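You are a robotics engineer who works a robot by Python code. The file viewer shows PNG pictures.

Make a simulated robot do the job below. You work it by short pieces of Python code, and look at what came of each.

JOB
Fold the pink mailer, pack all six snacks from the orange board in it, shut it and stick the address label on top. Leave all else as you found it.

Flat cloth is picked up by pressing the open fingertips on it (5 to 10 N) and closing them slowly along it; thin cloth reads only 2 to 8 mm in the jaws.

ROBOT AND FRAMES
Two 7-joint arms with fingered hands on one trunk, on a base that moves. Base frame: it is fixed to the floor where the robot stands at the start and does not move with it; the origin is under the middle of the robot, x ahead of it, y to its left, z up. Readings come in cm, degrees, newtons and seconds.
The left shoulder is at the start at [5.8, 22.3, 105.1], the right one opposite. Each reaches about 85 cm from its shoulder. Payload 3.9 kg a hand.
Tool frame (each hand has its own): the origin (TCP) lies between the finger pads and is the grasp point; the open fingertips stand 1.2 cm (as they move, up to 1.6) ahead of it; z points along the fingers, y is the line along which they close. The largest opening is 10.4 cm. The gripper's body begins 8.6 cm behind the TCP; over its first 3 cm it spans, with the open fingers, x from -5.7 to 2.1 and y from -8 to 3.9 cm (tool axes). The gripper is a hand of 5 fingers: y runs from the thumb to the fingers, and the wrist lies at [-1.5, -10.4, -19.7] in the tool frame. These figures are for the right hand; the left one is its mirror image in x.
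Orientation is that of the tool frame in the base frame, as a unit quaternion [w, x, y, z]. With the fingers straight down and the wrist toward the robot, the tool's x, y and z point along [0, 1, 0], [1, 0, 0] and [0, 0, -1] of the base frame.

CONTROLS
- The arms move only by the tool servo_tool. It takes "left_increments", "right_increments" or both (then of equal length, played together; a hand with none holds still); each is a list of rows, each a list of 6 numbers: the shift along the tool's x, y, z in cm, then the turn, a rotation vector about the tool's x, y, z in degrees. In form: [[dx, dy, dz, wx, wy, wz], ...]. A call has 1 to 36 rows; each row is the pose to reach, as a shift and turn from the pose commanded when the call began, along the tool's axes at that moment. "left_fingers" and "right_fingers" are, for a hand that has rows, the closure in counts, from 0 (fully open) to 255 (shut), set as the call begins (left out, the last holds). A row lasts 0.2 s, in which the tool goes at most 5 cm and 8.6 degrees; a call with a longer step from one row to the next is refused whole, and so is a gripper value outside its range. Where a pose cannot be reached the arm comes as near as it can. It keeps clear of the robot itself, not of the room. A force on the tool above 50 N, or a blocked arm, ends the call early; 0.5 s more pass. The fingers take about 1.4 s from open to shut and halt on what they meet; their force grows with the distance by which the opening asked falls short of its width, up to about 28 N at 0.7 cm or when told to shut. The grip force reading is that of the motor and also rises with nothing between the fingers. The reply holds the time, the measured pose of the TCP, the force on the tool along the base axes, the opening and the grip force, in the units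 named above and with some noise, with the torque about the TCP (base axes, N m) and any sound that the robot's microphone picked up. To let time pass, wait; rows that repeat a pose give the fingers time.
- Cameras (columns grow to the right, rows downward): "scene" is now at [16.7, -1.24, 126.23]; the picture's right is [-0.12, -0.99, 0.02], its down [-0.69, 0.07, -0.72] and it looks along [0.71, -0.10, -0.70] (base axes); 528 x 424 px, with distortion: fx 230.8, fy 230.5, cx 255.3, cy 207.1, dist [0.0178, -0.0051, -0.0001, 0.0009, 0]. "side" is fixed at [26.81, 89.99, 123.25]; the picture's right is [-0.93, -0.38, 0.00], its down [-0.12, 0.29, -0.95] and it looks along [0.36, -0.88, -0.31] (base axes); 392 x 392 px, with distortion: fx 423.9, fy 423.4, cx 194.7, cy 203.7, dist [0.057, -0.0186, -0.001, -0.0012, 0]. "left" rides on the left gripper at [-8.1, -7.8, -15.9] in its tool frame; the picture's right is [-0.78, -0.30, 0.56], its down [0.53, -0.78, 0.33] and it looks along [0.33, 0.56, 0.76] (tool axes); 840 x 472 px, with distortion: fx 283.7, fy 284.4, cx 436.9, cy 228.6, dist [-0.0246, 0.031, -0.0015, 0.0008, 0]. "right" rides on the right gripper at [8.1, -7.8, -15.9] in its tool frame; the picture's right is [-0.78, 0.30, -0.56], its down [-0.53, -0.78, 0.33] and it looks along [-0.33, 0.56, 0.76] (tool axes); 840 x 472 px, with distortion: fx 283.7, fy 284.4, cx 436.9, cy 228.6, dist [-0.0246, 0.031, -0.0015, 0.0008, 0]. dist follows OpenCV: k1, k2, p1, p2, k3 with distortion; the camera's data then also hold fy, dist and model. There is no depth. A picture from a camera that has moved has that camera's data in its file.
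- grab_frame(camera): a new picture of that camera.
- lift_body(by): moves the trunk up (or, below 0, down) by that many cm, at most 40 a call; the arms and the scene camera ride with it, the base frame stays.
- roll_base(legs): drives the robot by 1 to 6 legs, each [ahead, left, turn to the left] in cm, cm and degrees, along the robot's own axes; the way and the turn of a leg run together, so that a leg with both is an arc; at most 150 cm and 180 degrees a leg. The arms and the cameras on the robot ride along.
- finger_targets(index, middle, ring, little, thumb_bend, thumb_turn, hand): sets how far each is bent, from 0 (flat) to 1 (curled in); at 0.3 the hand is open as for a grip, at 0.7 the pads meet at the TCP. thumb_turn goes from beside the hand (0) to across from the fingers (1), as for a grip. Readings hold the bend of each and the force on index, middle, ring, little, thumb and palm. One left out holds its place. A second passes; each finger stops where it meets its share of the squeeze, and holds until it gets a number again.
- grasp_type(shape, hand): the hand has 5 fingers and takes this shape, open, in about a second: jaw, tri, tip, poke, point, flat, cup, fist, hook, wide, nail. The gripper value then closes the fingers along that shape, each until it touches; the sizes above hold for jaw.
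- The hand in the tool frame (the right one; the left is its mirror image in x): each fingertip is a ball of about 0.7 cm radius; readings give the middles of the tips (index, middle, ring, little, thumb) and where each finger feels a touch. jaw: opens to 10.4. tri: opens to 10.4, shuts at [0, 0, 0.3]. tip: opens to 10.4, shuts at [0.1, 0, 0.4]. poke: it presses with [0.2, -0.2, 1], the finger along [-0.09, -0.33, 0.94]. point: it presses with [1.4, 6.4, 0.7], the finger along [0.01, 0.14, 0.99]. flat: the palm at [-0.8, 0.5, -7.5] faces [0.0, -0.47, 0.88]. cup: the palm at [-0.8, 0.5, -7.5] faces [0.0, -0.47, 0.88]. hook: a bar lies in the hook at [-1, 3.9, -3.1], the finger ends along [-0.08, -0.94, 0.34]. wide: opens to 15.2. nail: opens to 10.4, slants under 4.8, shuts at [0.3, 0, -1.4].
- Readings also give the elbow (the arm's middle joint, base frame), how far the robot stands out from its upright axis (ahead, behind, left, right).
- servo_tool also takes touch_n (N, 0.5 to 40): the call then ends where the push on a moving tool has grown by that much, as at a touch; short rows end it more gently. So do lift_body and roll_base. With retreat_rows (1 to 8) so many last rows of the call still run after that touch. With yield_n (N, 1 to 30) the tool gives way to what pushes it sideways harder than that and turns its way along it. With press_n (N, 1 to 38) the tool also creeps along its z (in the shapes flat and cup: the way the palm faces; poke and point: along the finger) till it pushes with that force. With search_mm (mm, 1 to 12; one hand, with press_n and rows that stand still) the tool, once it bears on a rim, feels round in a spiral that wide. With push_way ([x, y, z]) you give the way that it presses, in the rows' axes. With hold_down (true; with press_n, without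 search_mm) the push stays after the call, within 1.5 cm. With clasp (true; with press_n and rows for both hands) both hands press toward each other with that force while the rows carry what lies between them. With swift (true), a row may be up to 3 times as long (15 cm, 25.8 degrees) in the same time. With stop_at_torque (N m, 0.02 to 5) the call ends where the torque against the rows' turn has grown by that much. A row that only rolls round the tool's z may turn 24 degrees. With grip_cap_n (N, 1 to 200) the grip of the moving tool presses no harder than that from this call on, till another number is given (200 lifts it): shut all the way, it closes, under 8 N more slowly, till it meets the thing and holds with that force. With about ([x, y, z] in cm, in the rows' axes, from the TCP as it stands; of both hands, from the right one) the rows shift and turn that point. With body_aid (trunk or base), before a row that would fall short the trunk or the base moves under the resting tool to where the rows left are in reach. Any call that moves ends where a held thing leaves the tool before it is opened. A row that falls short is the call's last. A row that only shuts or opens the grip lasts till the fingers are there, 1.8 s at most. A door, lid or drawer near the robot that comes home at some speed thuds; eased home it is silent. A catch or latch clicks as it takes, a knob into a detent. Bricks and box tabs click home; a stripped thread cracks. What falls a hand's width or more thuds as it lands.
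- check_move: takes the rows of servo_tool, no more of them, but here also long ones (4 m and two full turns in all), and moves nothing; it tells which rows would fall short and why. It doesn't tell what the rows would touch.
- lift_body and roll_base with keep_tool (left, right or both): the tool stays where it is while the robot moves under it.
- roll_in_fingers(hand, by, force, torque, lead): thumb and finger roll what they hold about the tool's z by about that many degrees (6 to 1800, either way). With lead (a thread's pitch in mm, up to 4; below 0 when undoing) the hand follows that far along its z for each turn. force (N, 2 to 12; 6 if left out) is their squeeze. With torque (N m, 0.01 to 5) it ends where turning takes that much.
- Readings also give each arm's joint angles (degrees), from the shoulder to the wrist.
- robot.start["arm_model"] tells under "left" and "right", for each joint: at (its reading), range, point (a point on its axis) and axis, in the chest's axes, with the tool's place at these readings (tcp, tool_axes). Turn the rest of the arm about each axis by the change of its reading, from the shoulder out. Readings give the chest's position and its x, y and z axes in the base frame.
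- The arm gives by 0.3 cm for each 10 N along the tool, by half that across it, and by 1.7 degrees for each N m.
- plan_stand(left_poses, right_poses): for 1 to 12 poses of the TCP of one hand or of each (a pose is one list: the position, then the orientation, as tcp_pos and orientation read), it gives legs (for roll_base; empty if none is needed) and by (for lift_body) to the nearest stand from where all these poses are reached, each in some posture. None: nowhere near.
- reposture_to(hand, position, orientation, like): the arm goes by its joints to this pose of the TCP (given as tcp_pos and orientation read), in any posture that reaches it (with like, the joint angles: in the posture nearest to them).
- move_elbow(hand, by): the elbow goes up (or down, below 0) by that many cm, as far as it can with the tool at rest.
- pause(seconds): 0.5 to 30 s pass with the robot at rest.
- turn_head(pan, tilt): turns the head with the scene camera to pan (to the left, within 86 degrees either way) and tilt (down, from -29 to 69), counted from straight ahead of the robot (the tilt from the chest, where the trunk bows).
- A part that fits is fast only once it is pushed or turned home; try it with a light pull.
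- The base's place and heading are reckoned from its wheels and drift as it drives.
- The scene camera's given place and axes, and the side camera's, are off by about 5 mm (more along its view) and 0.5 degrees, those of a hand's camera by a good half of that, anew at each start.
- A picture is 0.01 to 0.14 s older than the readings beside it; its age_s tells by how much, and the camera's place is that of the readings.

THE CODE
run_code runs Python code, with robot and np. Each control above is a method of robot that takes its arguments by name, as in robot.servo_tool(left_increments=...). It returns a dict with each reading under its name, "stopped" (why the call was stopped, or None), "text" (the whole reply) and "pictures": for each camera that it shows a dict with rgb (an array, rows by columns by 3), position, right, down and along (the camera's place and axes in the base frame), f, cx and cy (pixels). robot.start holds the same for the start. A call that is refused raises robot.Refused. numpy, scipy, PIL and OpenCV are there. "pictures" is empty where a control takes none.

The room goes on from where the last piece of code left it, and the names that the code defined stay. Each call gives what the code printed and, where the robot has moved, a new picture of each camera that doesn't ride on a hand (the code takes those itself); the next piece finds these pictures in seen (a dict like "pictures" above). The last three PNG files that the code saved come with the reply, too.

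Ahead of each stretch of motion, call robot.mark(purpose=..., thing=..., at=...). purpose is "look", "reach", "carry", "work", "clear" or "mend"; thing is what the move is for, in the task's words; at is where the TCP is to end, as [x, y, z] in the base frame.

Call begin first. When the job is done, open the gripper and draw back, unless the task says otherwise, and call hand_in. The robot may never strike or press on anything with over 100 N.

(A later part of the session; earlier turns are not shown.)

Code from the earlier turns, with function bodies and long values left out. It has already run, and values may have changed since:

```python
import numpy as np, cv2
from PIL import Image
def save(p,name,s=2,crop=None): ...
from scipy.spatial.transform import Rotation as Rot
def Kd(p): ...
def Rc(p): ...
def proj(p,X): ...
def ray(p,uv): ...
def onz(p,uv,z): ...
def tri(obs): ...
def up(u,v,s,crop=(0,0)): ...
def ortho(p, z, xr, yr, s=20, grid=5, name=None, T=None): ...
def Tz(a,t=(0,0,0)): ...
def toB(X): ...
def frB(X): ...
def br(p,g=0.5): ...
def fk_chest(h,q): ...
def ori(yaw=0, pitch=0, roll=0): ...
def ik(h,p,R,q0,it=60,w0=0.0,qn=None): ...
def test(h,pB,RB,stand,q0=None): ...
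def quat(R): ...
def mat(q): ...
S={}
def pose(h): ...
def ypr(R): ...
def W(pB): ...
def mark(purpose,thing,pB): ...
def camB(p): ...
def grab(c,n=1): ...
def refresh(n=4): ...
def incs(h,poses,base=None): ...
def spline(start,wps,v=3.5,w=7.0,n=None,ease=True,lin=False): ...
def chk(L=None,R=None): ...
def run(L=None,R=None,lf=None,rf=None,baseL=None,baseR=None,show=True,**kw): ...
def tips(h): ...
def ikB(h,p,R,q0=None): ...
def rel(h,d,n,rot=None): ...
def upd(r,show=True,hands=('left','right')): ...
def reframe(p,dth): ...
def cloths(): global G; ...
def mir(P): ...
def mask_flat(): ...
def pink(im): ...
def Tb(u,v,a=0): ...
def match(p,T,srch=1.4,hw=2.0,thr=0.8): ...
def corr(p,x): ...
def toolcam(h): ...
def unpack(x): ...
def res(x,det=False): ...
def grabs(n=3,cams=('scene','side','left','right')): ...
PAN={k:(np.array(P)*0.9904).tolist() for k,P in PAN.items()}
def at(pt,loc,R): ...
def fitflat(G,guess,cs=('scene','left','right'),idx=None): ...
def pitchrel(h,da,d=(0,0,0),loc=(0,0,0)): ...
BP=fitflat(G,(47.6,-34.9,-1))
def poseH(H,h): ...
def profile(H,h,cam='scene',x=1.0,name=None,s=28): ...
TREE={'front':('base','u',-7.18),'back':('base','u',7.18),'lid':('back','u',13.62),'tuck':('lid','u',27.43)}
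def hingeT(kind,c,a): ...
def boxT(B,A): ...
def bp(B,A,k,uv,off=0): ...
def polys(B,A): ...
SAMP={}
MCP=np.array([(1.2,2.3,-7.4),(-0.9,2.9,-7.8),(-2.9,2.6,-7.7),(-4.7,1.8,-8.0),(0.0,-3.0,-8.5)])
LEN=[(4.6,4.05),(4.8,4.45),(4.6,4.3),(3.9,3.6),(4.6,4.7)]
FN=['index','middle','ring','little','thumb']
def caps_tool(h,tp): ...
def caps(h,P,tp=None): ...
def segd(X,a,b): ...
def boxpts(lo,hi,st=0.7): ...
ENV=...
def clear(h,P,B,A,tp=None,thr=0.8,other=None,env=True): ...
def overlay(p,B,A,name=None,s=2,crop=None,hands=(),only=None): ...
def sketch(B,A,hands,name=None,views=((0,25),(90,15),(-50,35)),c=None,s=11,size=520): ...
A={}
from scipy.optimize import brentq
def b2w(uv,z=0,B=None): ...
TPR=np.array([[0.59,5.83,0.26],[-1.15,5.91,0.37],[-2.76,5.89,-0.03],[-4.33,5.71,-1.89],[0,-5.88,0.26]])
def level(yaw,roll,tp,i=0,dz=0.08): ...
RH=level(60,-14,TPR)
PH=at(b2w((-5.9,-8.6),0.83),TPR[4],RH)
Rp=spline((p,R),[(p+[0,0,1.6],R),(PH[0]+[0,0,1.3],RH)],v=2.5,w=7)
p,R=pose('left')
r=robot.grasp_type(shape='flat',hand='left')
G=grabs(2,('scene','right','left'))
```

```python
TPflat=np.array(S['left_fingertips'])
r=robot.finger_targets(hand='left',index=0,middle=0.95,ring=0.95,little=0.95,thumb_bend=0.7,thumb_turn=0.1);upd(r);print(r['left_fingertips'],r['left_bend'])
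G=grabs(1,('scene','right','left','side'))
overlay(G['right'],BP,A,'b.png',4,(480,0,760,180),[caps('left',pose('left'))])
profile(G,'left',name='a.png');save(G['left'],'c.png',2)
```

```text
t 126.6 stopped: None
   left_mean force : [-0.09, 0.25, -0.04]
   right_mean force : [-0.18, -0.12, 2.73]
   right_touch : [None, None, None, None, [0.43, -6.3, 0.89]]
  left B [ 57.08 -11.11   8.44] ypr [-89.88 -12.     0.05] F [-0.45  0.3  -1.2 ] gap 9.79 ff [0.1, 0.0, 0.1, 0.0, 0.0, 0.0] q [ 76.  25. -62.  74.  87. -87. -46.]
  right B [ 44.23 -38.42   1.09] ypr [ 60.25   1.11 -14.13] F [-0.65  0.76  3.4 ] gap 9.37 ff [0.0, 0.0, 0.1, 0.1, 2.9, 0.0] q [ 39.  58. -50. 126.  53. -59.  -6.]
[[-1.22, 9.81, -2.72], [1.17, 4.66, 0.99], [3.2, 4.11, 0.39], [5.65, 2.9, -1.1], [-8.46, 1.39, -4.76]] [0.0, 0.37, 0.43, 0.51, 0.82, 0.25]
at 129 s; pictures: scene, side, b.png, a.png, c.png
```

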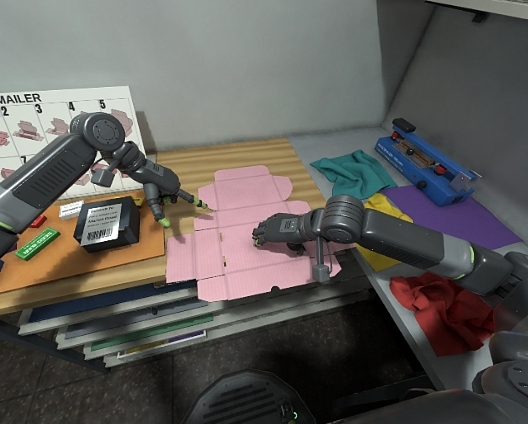

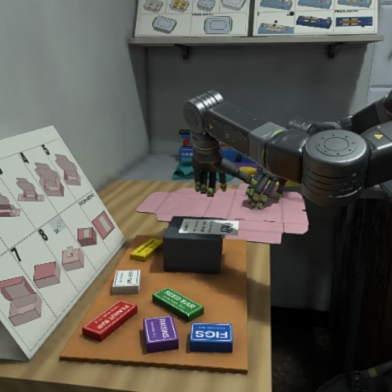

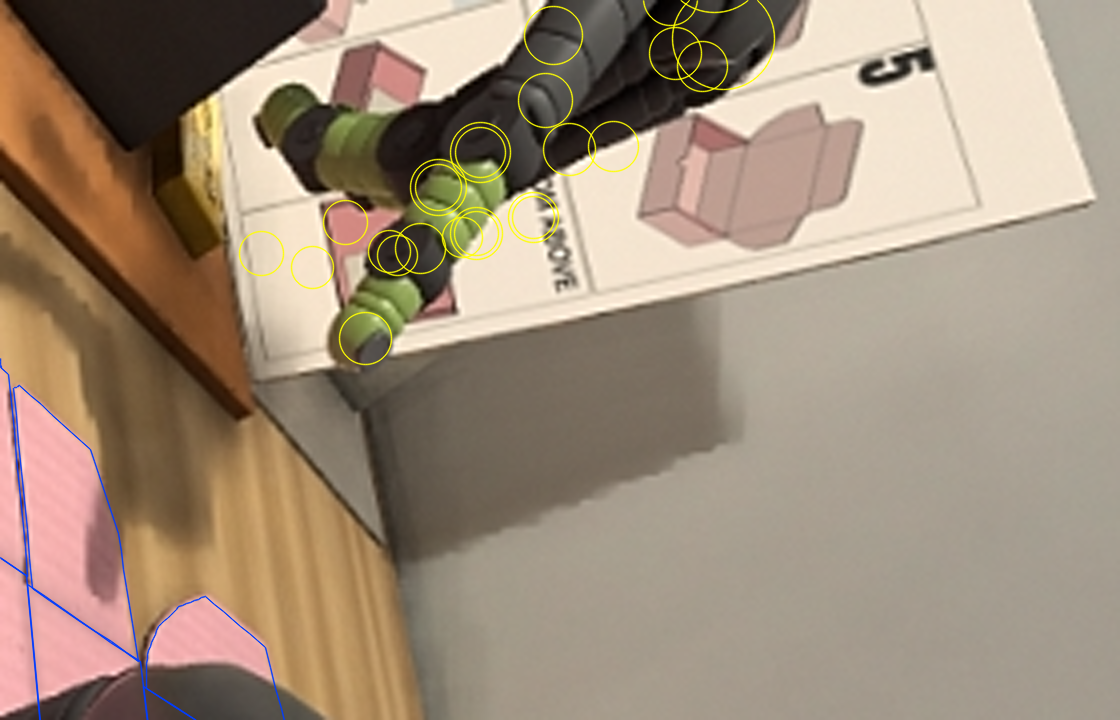

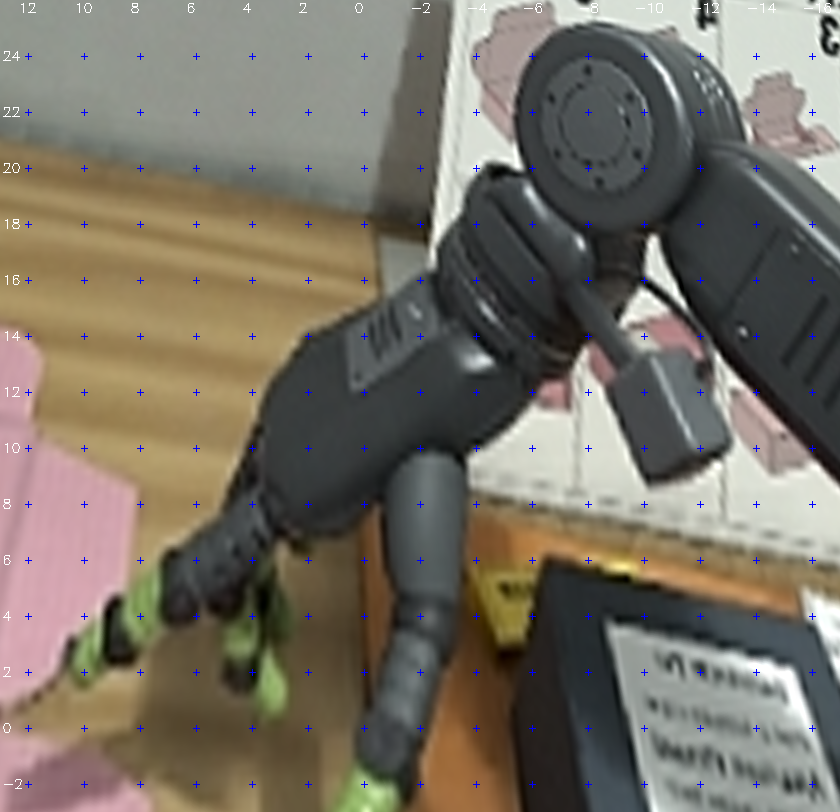

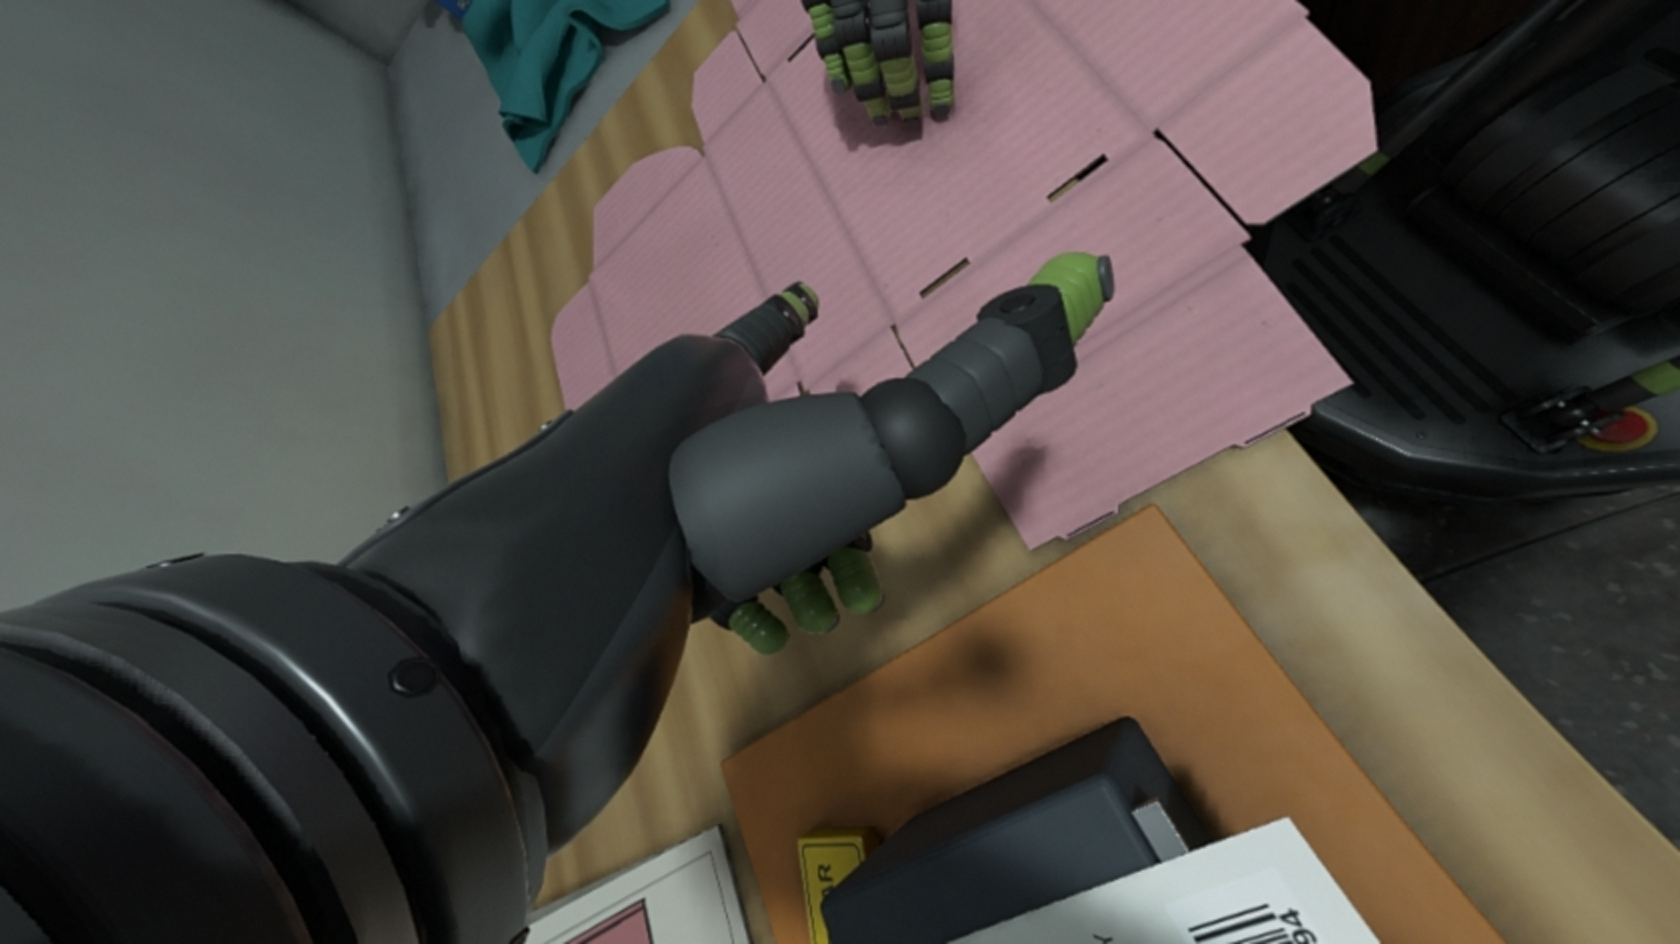

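```python
r=robot.grasp_type(shape='point',hand='left');upd(r,False);print(r['left_fingertips'],r['left_bend'])
r=robot.finger_targets(hand='left',index=0.0);upd(r);print(r['left_fingertips'],r['left_bend'])
G=grabs(1,('scene','right','left','side'))
overlay(G['right'],BP,A,'b.png',4,(480,0,760,180))
profile(G,'left',name='a.png');save(G['side'],'c.png',8,(150,120,290,230))
```

```text
[[-1.35, 6.34, -0.1], [0.97, -0.64, -5.79], [2.46, -1.02, -6.13], [3.71, -1.12, -6.61], [-2.08, 2.78, -2.4]] [0.27, 1.0, 1.0, 1.0, 0.96, 0.84]
t 133.1 stopped: None
   left_mean force : [0.0, 0.07, 0.25]
   right_mean force : [-0.09, -0.28, 2.36]
   right_touch : [None, None, None, None, [0.43, -6.28, 0.83]]
  left B [ 57.08 -11.13   8.44] ypr [-89.99 -12.     0.04] F [-1.19  0.16  0.1 ] gap 4.96 ff [0.0, 0.1, 0.0, 0.0, 0.0, 0.0] q [ 76.  25. -62.  74.  87. -87. -46.]
  right B [ 44.22 -38.44   1.06] ypr [ 60.25   1.11 -14.13] F [-0.12 -1.    2.2 ] gap 9.17 ff [0.3, 0.0, 0.0, 0.0, 2.3, 0.0] q [ 39.  58. -50. 126.  53. -59.  -6.]
[[-1.19, 9.55, -2.29], [0.97, -0.64, -5.79], [2.47, -0.99, -6.39], [3.71, -0.9, -6.69], [-1.72, 3.07, -2.69]] [0.01, 1.0, 1.0, 1.0, 0.98, 0.87]
at 135 s; pictures: scene, side, b.png, a.png, c.png
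```

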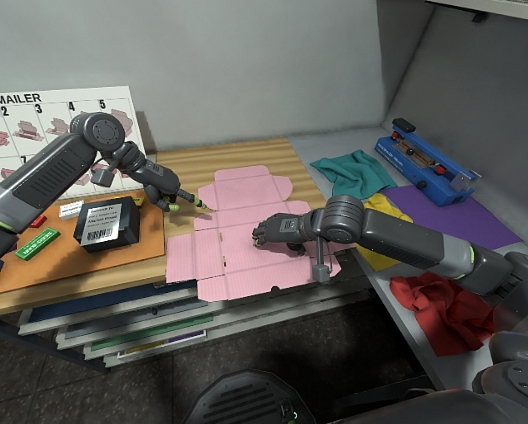

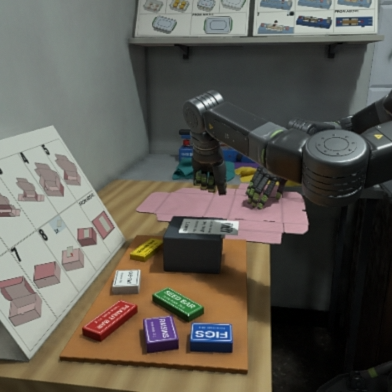

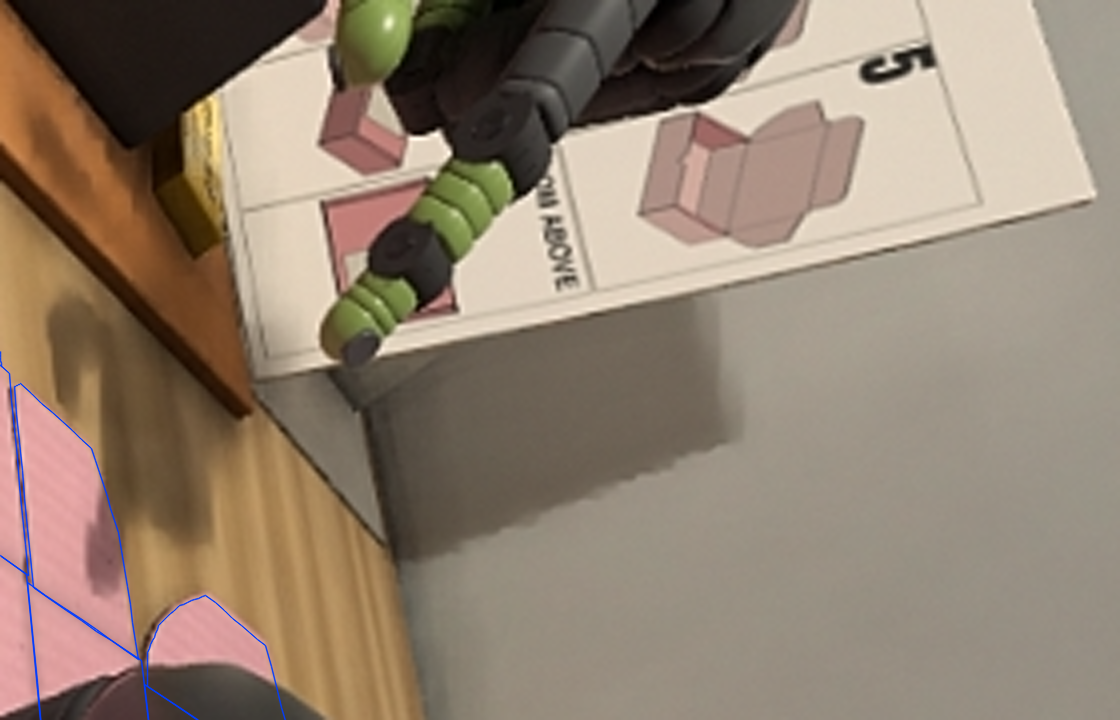

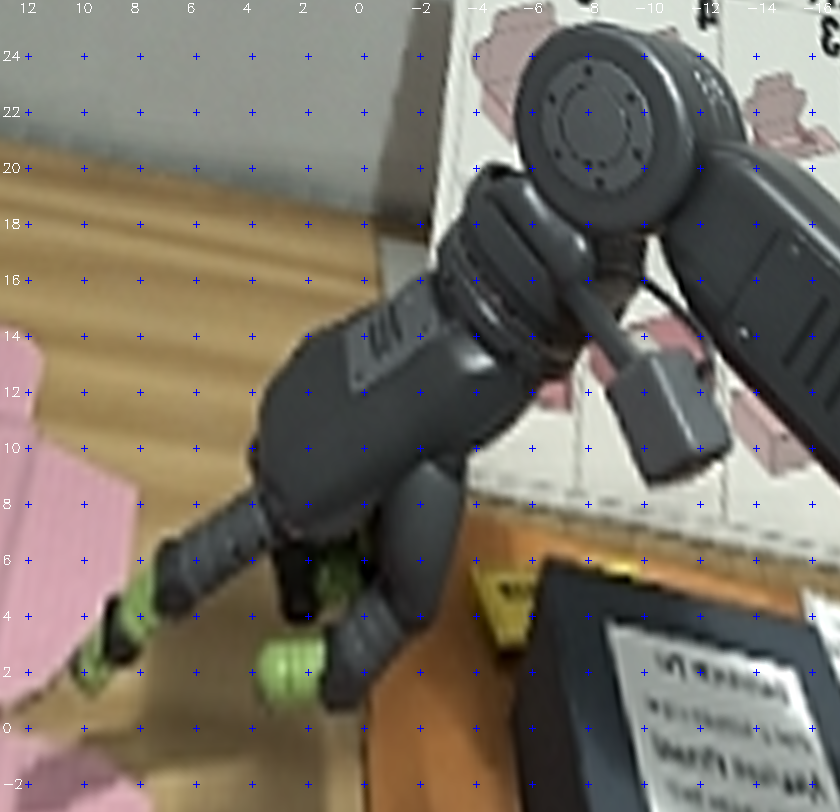

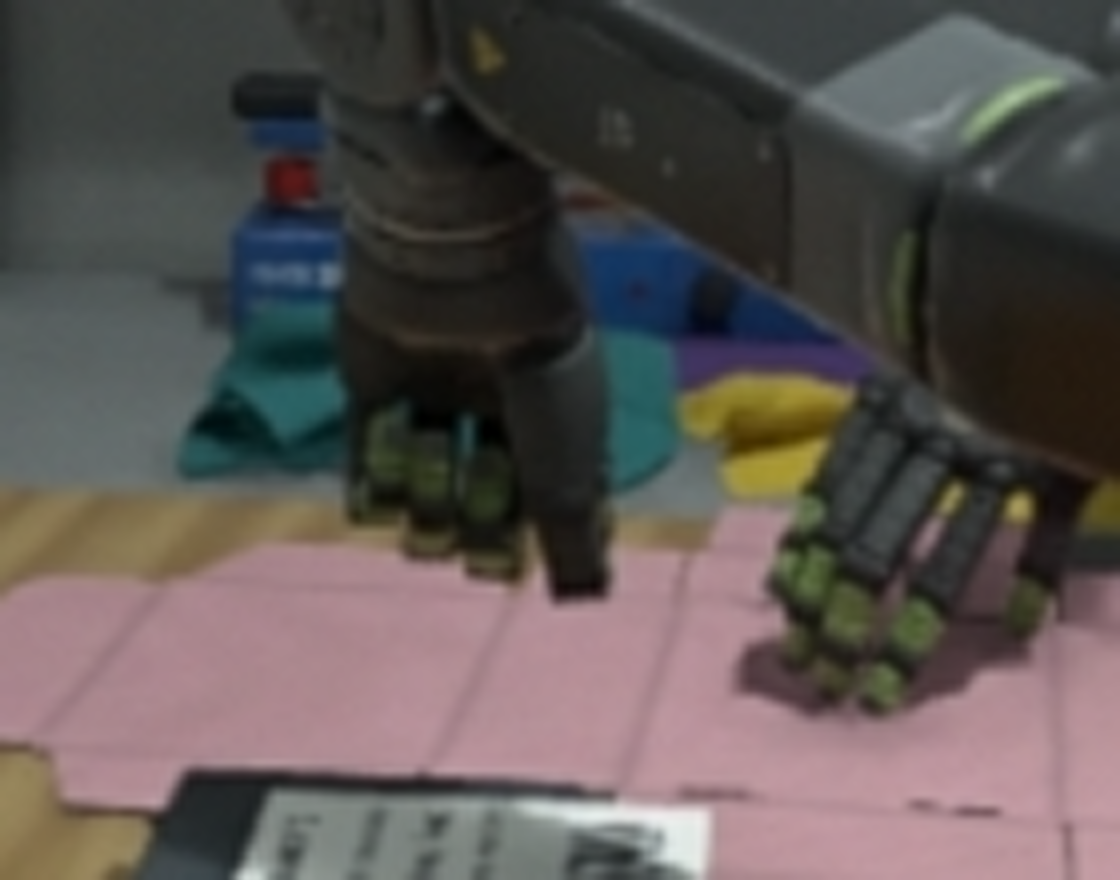

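```python
TPstick=np.array([[-1.2,9.7,-2.5],[0.97,-0.64,-5.79],[2.47,-0.99,-6.39],[3.71,-0.9,-6.69],[-1.72,3.07,-2.69]])
_ct=caps_tool
def caps_tool(h,tp):
    C=_ct(h,tp);tp=np.array(tp)
    if tp[1,2]<-4.5 and tp[4,1]>1.5:
        m=np.array([1 if h=='right' else -1,1,1.]);C=[c for c in C if not c[0].startswith('thumb')]
        a,b,c=np.array([0.5,-2.7,-8.5])*m,np.array([1.3,-1.9,-4.9])*m,np.array([1.7,0.5,-2.2])*m
        C+=[('thumb0',a,b,1.45),('thumb1',b,c,1.0),('thumb2',c,tp[4],0.9)]
    return C
IL=TPstick[0]
def tipL(uv,z,yaw,pitch,roll=0,loc=None): return at(b2w(uv,z),IL if loc is None else loc,ori(yaw,pitch,roll))
P0=tipL((11.3,19.0),1.0,-90,-26)
print(clear('left',P0,BP,{},TPstick,thr=2.5),clear('left',P0,BP,{'tilt':11},TPstick,thr=1))
mark('reach','pink mailer (back wall)',P0[0])
Lp=spline(pose('left'),[(P0[0]+[0,-0.3,2.0],P0[1]),P0],v=2)
chk(L=Lp)
r=run(L=Lp);print(r['left_fingertips'],tips('left')[0]-b2w((0,0)))
def rot_edge(P,a):
    Rr=Rot.from_euler('y',-a,degrees=True).as_matrix();c=np.array([43.9,0,-0.15]);return (c+Rr@(P[0]-c),Rr@P[1])
mark('work','pink mailer',rot_edge(pose('right'),11)[0])
PR0=pose('right')
down=lambda h:[float(x) for x in pose(h)[1].T@np.array([0,0,-1.])]
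r=run(R=[PR0]+[rot_edge(PR0,11*(i+1)/6) for i in range(6)],press_n=7,hold_down=True,push_way=down('right'))
G=grabs(1,('scene','right','left','side'))
overlay(G['right'],BP,{'tilt':11},'b.png',2)
overlay(G['left'],BP,{'tilt':11},'a.png',2);save(G['side'],'c.png',8,(120,150,330,260))
```

```text
{'table:index2': 0.4, 'bearL:index2': 0.72} {'table:index2': 0.4}
every row is in reach
left fingertips at the last pose, as now bent (base frame): [[61.2, -2.9, 85.2], [61.7, 5.2, 92.6], [63.2, 5.5, 93.3], [64.4, 5.6, 93.7], [59.4, 2.6, 88.3]]
t 137.8 stopped: None
   right_touch : [None, None, None, None, [0.43, -6.2, 0.8]]
  left B [60.29 -6.33  3.09] ypr [-89.8  -26.54  -0.09] F [ 0.14  0.17 -0.1 ] gap 5.08 ff [0.0, 0.1, 0.0, 0.0, 0.0, 0.1] q [ 77.  20. -70.  60.  78. -88. -53.]
  right B [ 44.23 -38.43   1.07] ypr [ 60.25   1.11 -14.13] F [ 0.13 -1.26  1.7 ] gap 9.04 ff [0.1, 0.0, 0.1, 0.1, 2.4, 0.0] q [ 39.  58. -50. 126.  53. -59.  -6.]
[[-1.17, 9.63, -2.44], [0.97, -0.64, -5.79], [2.47, -0.99, -6.39], [3.71, -0.9, -6.69], [-1.72, 3.07, -2.69]] [11.65 18.92  0.97]
t 140.0 stopped: None
   right_still pressing with : 7
   right_touch : [[0.98, 5.75, 0.84], None, None, None, [0.36, -6.31, 0.79]]
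  left B [60.25 -6.36  3.11] ypr [-89.86 -26.38   0.12] F [ 0.2  -0.04 -0.2 ] gap 5.08 ff [0.0, 0.0, 0.1, 0.0, 0.1, 0.0] q [ 77.  20. -70.  60.  78. -88. -53.]
  right B [ 43.97 -38.22   1.27] ypr [ 58.37   7.16 -23.79] F [-1.33 -0.01  7.8 ] gap 9.05 ff [2.8, 0.0, 0.0, 0.0, 5.1, 0.1] q [ 30.  60. -49. 132.  36. -51.  -1.]
at 142 s; pictures: scene, side, b.png, a.png, c.png
```

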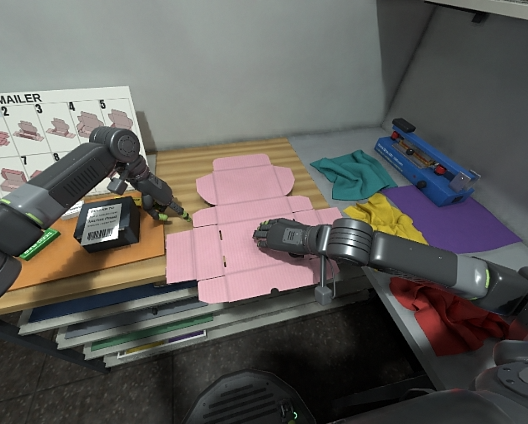

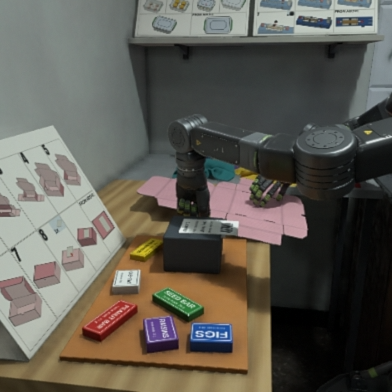

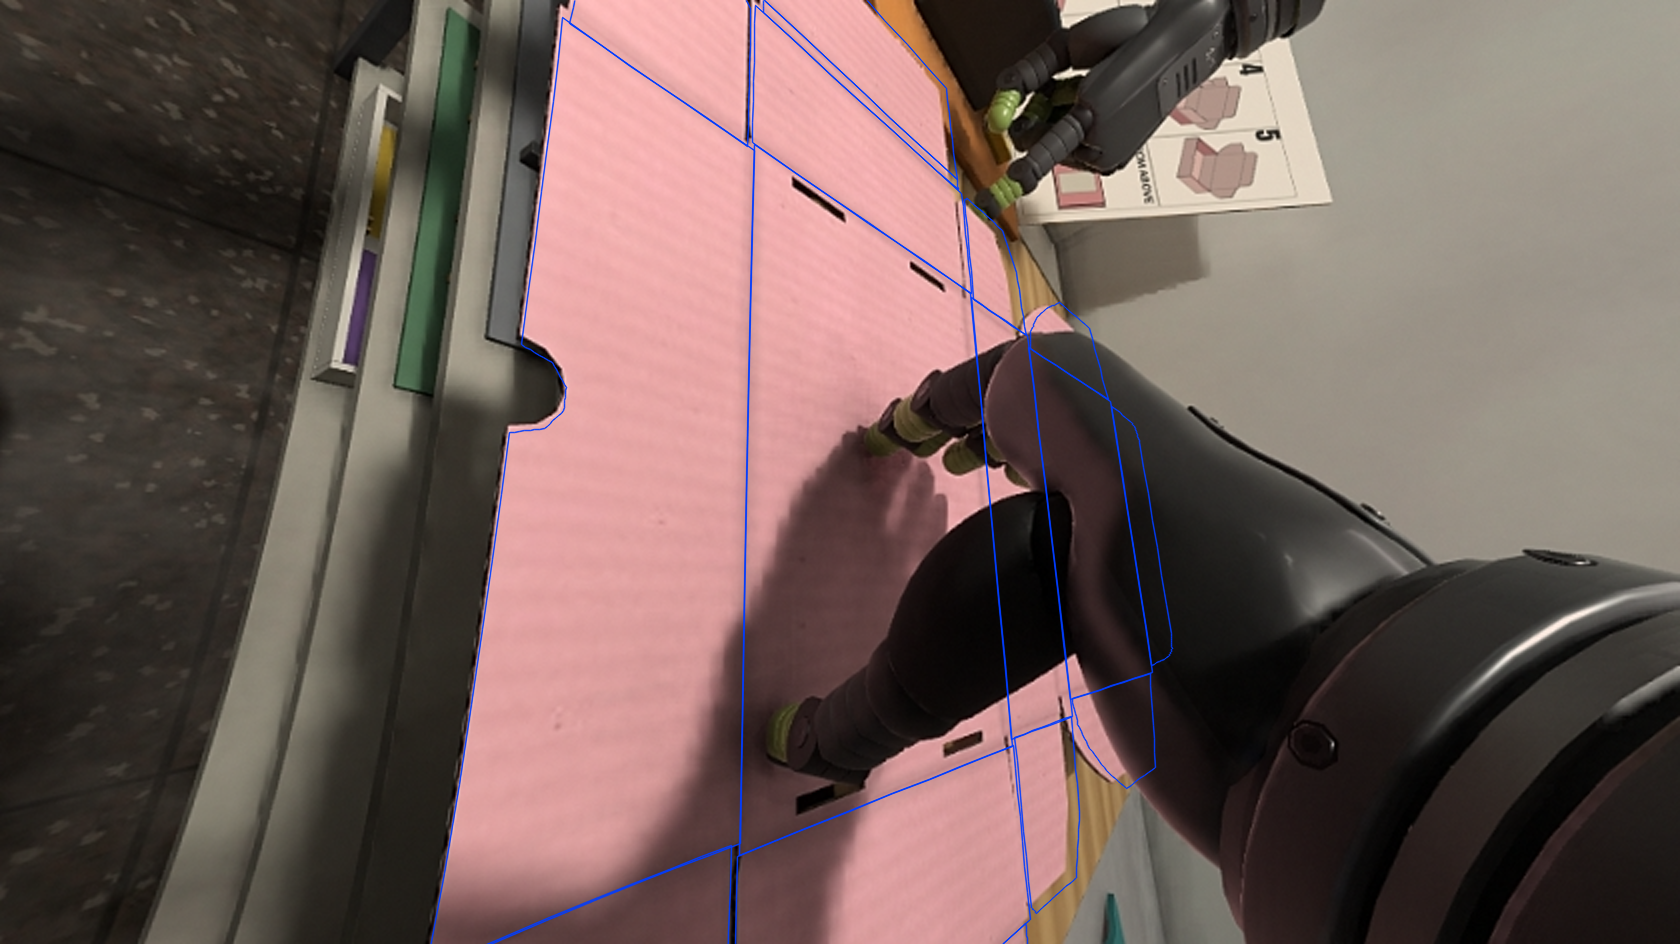

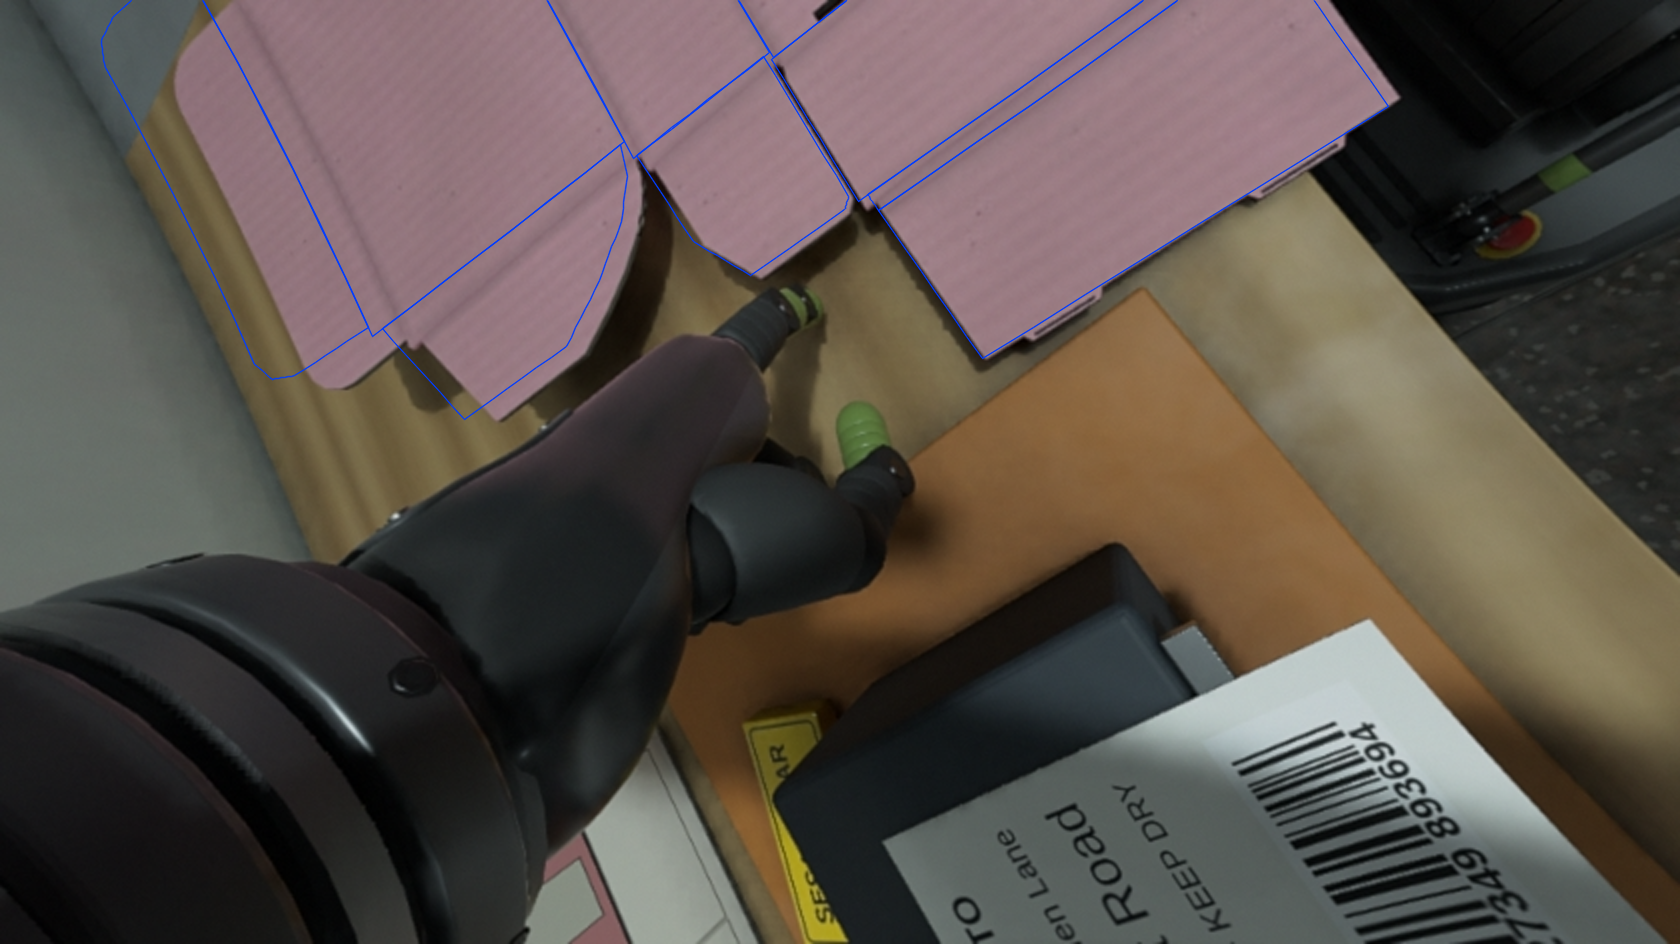

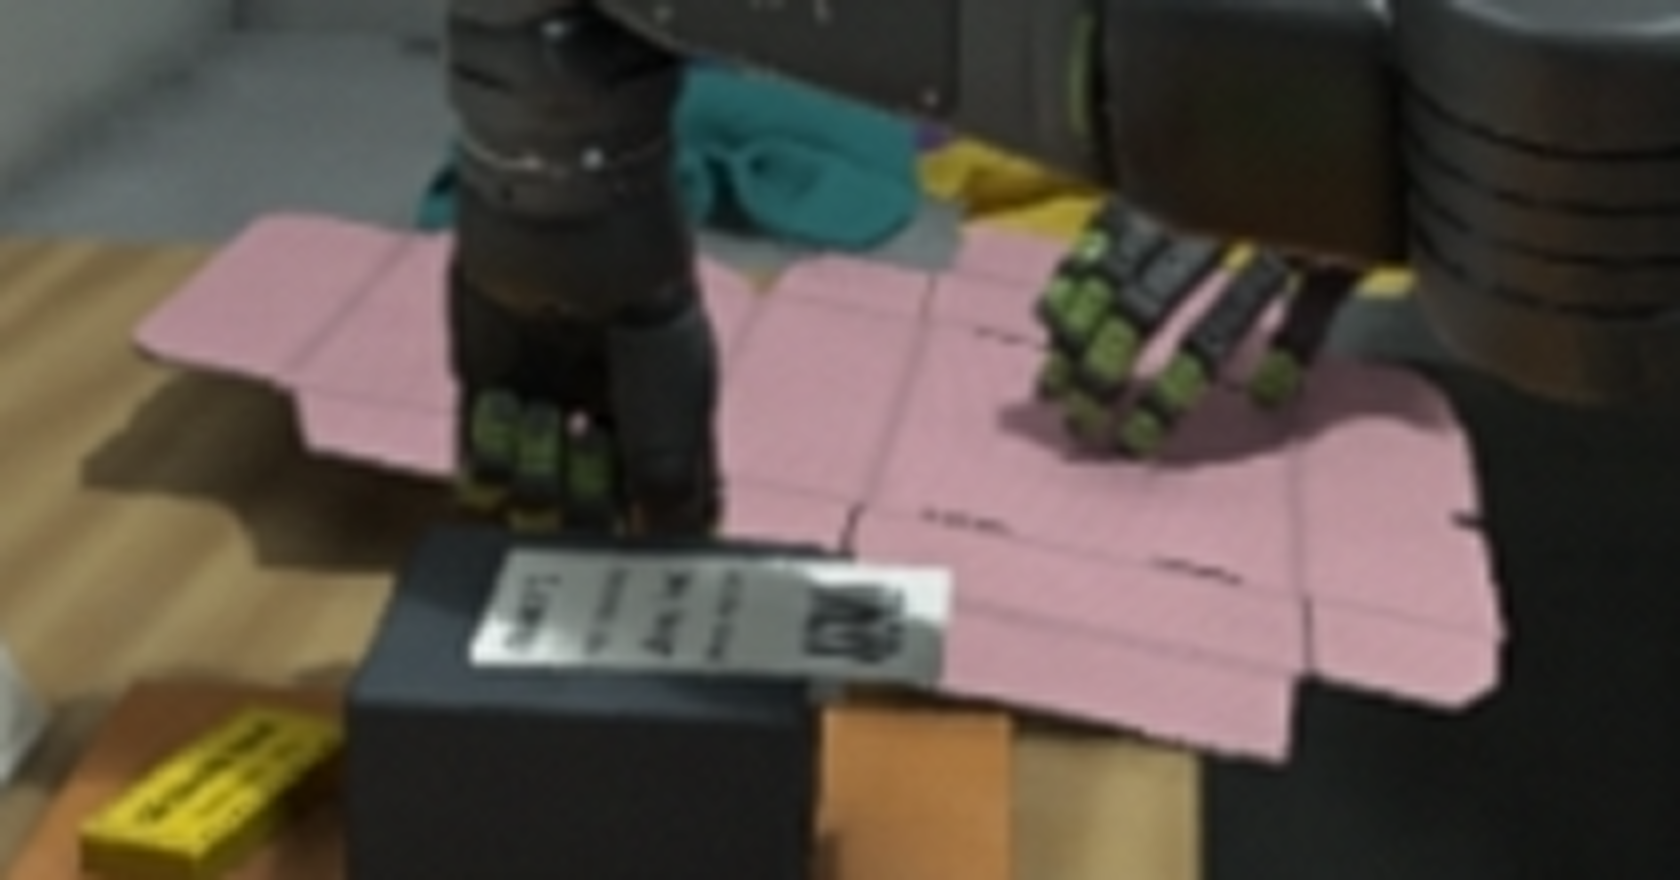

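```python
BP=np.array([47.4,-34.8,-1.2])
wp=[tipL((11.4,17.5),1.1,-90,-13),tipL((11.4,14.5),1.2,-90,-4),tipL((11.4,10.0),1.4,-90,0)]
for P in wp: print(clear('left',P,BP,{'tilt':11,'back':-2,'bearL':60},TPstick,thr=1.0))
RH2=level(62,-24,TPR,dz=-0.1);PH2=at(b2w((-3.4,-8.6),0.75),TPR[4],RH2);print(ypr(RH2),(TPR@RH2.T+PH2[0])-b2w((0,0)))
for a in(105,110,115,120,130): print(a,clear('right',PH2,BP,{'back':a},TPR,thr=0.3,env=False))
mark('work','pink mailer (back wall)',wp[-1][0])
Lp=spline(pose('left'),wp,v=1.2,w=5)
r=run(L=Lp);print(tips('left')[0]-b2w((0,0)))
G=grabs(1,('scene','right','left'))
save(G['right'],'b.png',2);save(G['left'],'a.png',2)
```

```text
{'table:index2': 0.52}
{'table:index2': 0.65, 'table:thumb1': 0.7, 'table:thumb2': 0.8}
{'back:index2': -0.29, 'bearL:index2': -0.29, 'table:thumb1': 0.29, 'table:thumb2': 0.39, 'bearL:index1': 0.62, 'table:index2': 0.82}
[ 62.     0.75 -24.  ] [[ 1.39  2.09  0.65]
 [ 2.87  1.4   1.26]
 [ 4.01  0.76  2.28]
 [ 4.51  0.26  4.61]
 [-3.58 -8.53  0.75]]
105 {'base:index2': -0.19, 'base:thumb2': -0.18}
110 {'base:index2': -0.19, 'base:thumb2': -0.18, 'back:little2': 0.24}
115 {'lid:little1': -0.25, 'back:little2': -0.22, 'base:index2': -0.19, 'lid:little2': -0.19, 'base:thumb2': -0.18, 'lid:palm': 0.19}
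120 {'lid:little1': -0.99, 'lid:palm': -0.87, 'lid:little2': -0.79, 'back:little2': -0.75, 'base:index2': -0.19, 'base:thumb2': -0.18, 'lid:ring1': 0.19}
130 {'tuck:wrist': -2.2, 'lid:palm': -1.9, 'tuck:flange': -1.58, 'lid:flange': -1.38, 'lid:ring1': -0.87, 'lid:ring2': -0.72, 'back:ring2': -0.55}
t 145.5 stopped: None
   left_touch : [[-1.76, 9.23, -4.7], None, None, None, None]
   right_still pressing with : 7
   right_touch : [[1.0, 5.5, 1.18], None, None, None, None]
  left B [ 60.36 -15.14  -1.11] ypr [-89.82   0.09  -0.24] F [ 1.44  1.42 -1.9 ] gap 5.42 ff [1.9, 0.0, 0.0, 0.1, 0.0, 0.1] q [ 67.  17. -60.  55.  90. -74. -64.]
  right B [ 44.06 -38.42   1.24] ypr [ 58.12   7.81 -23.79] F [-1.33 -1.86  4.6 ] gap 8.87 ff [5.6, 0.1, 0.1, 0.0, 0.1, 0.0] q [ 30.  61. -48. 132.  36. -50.  -1.]
[11.41  9.6   1.99]
at 146 s; pictures: scene, side, b.png, a.png
```

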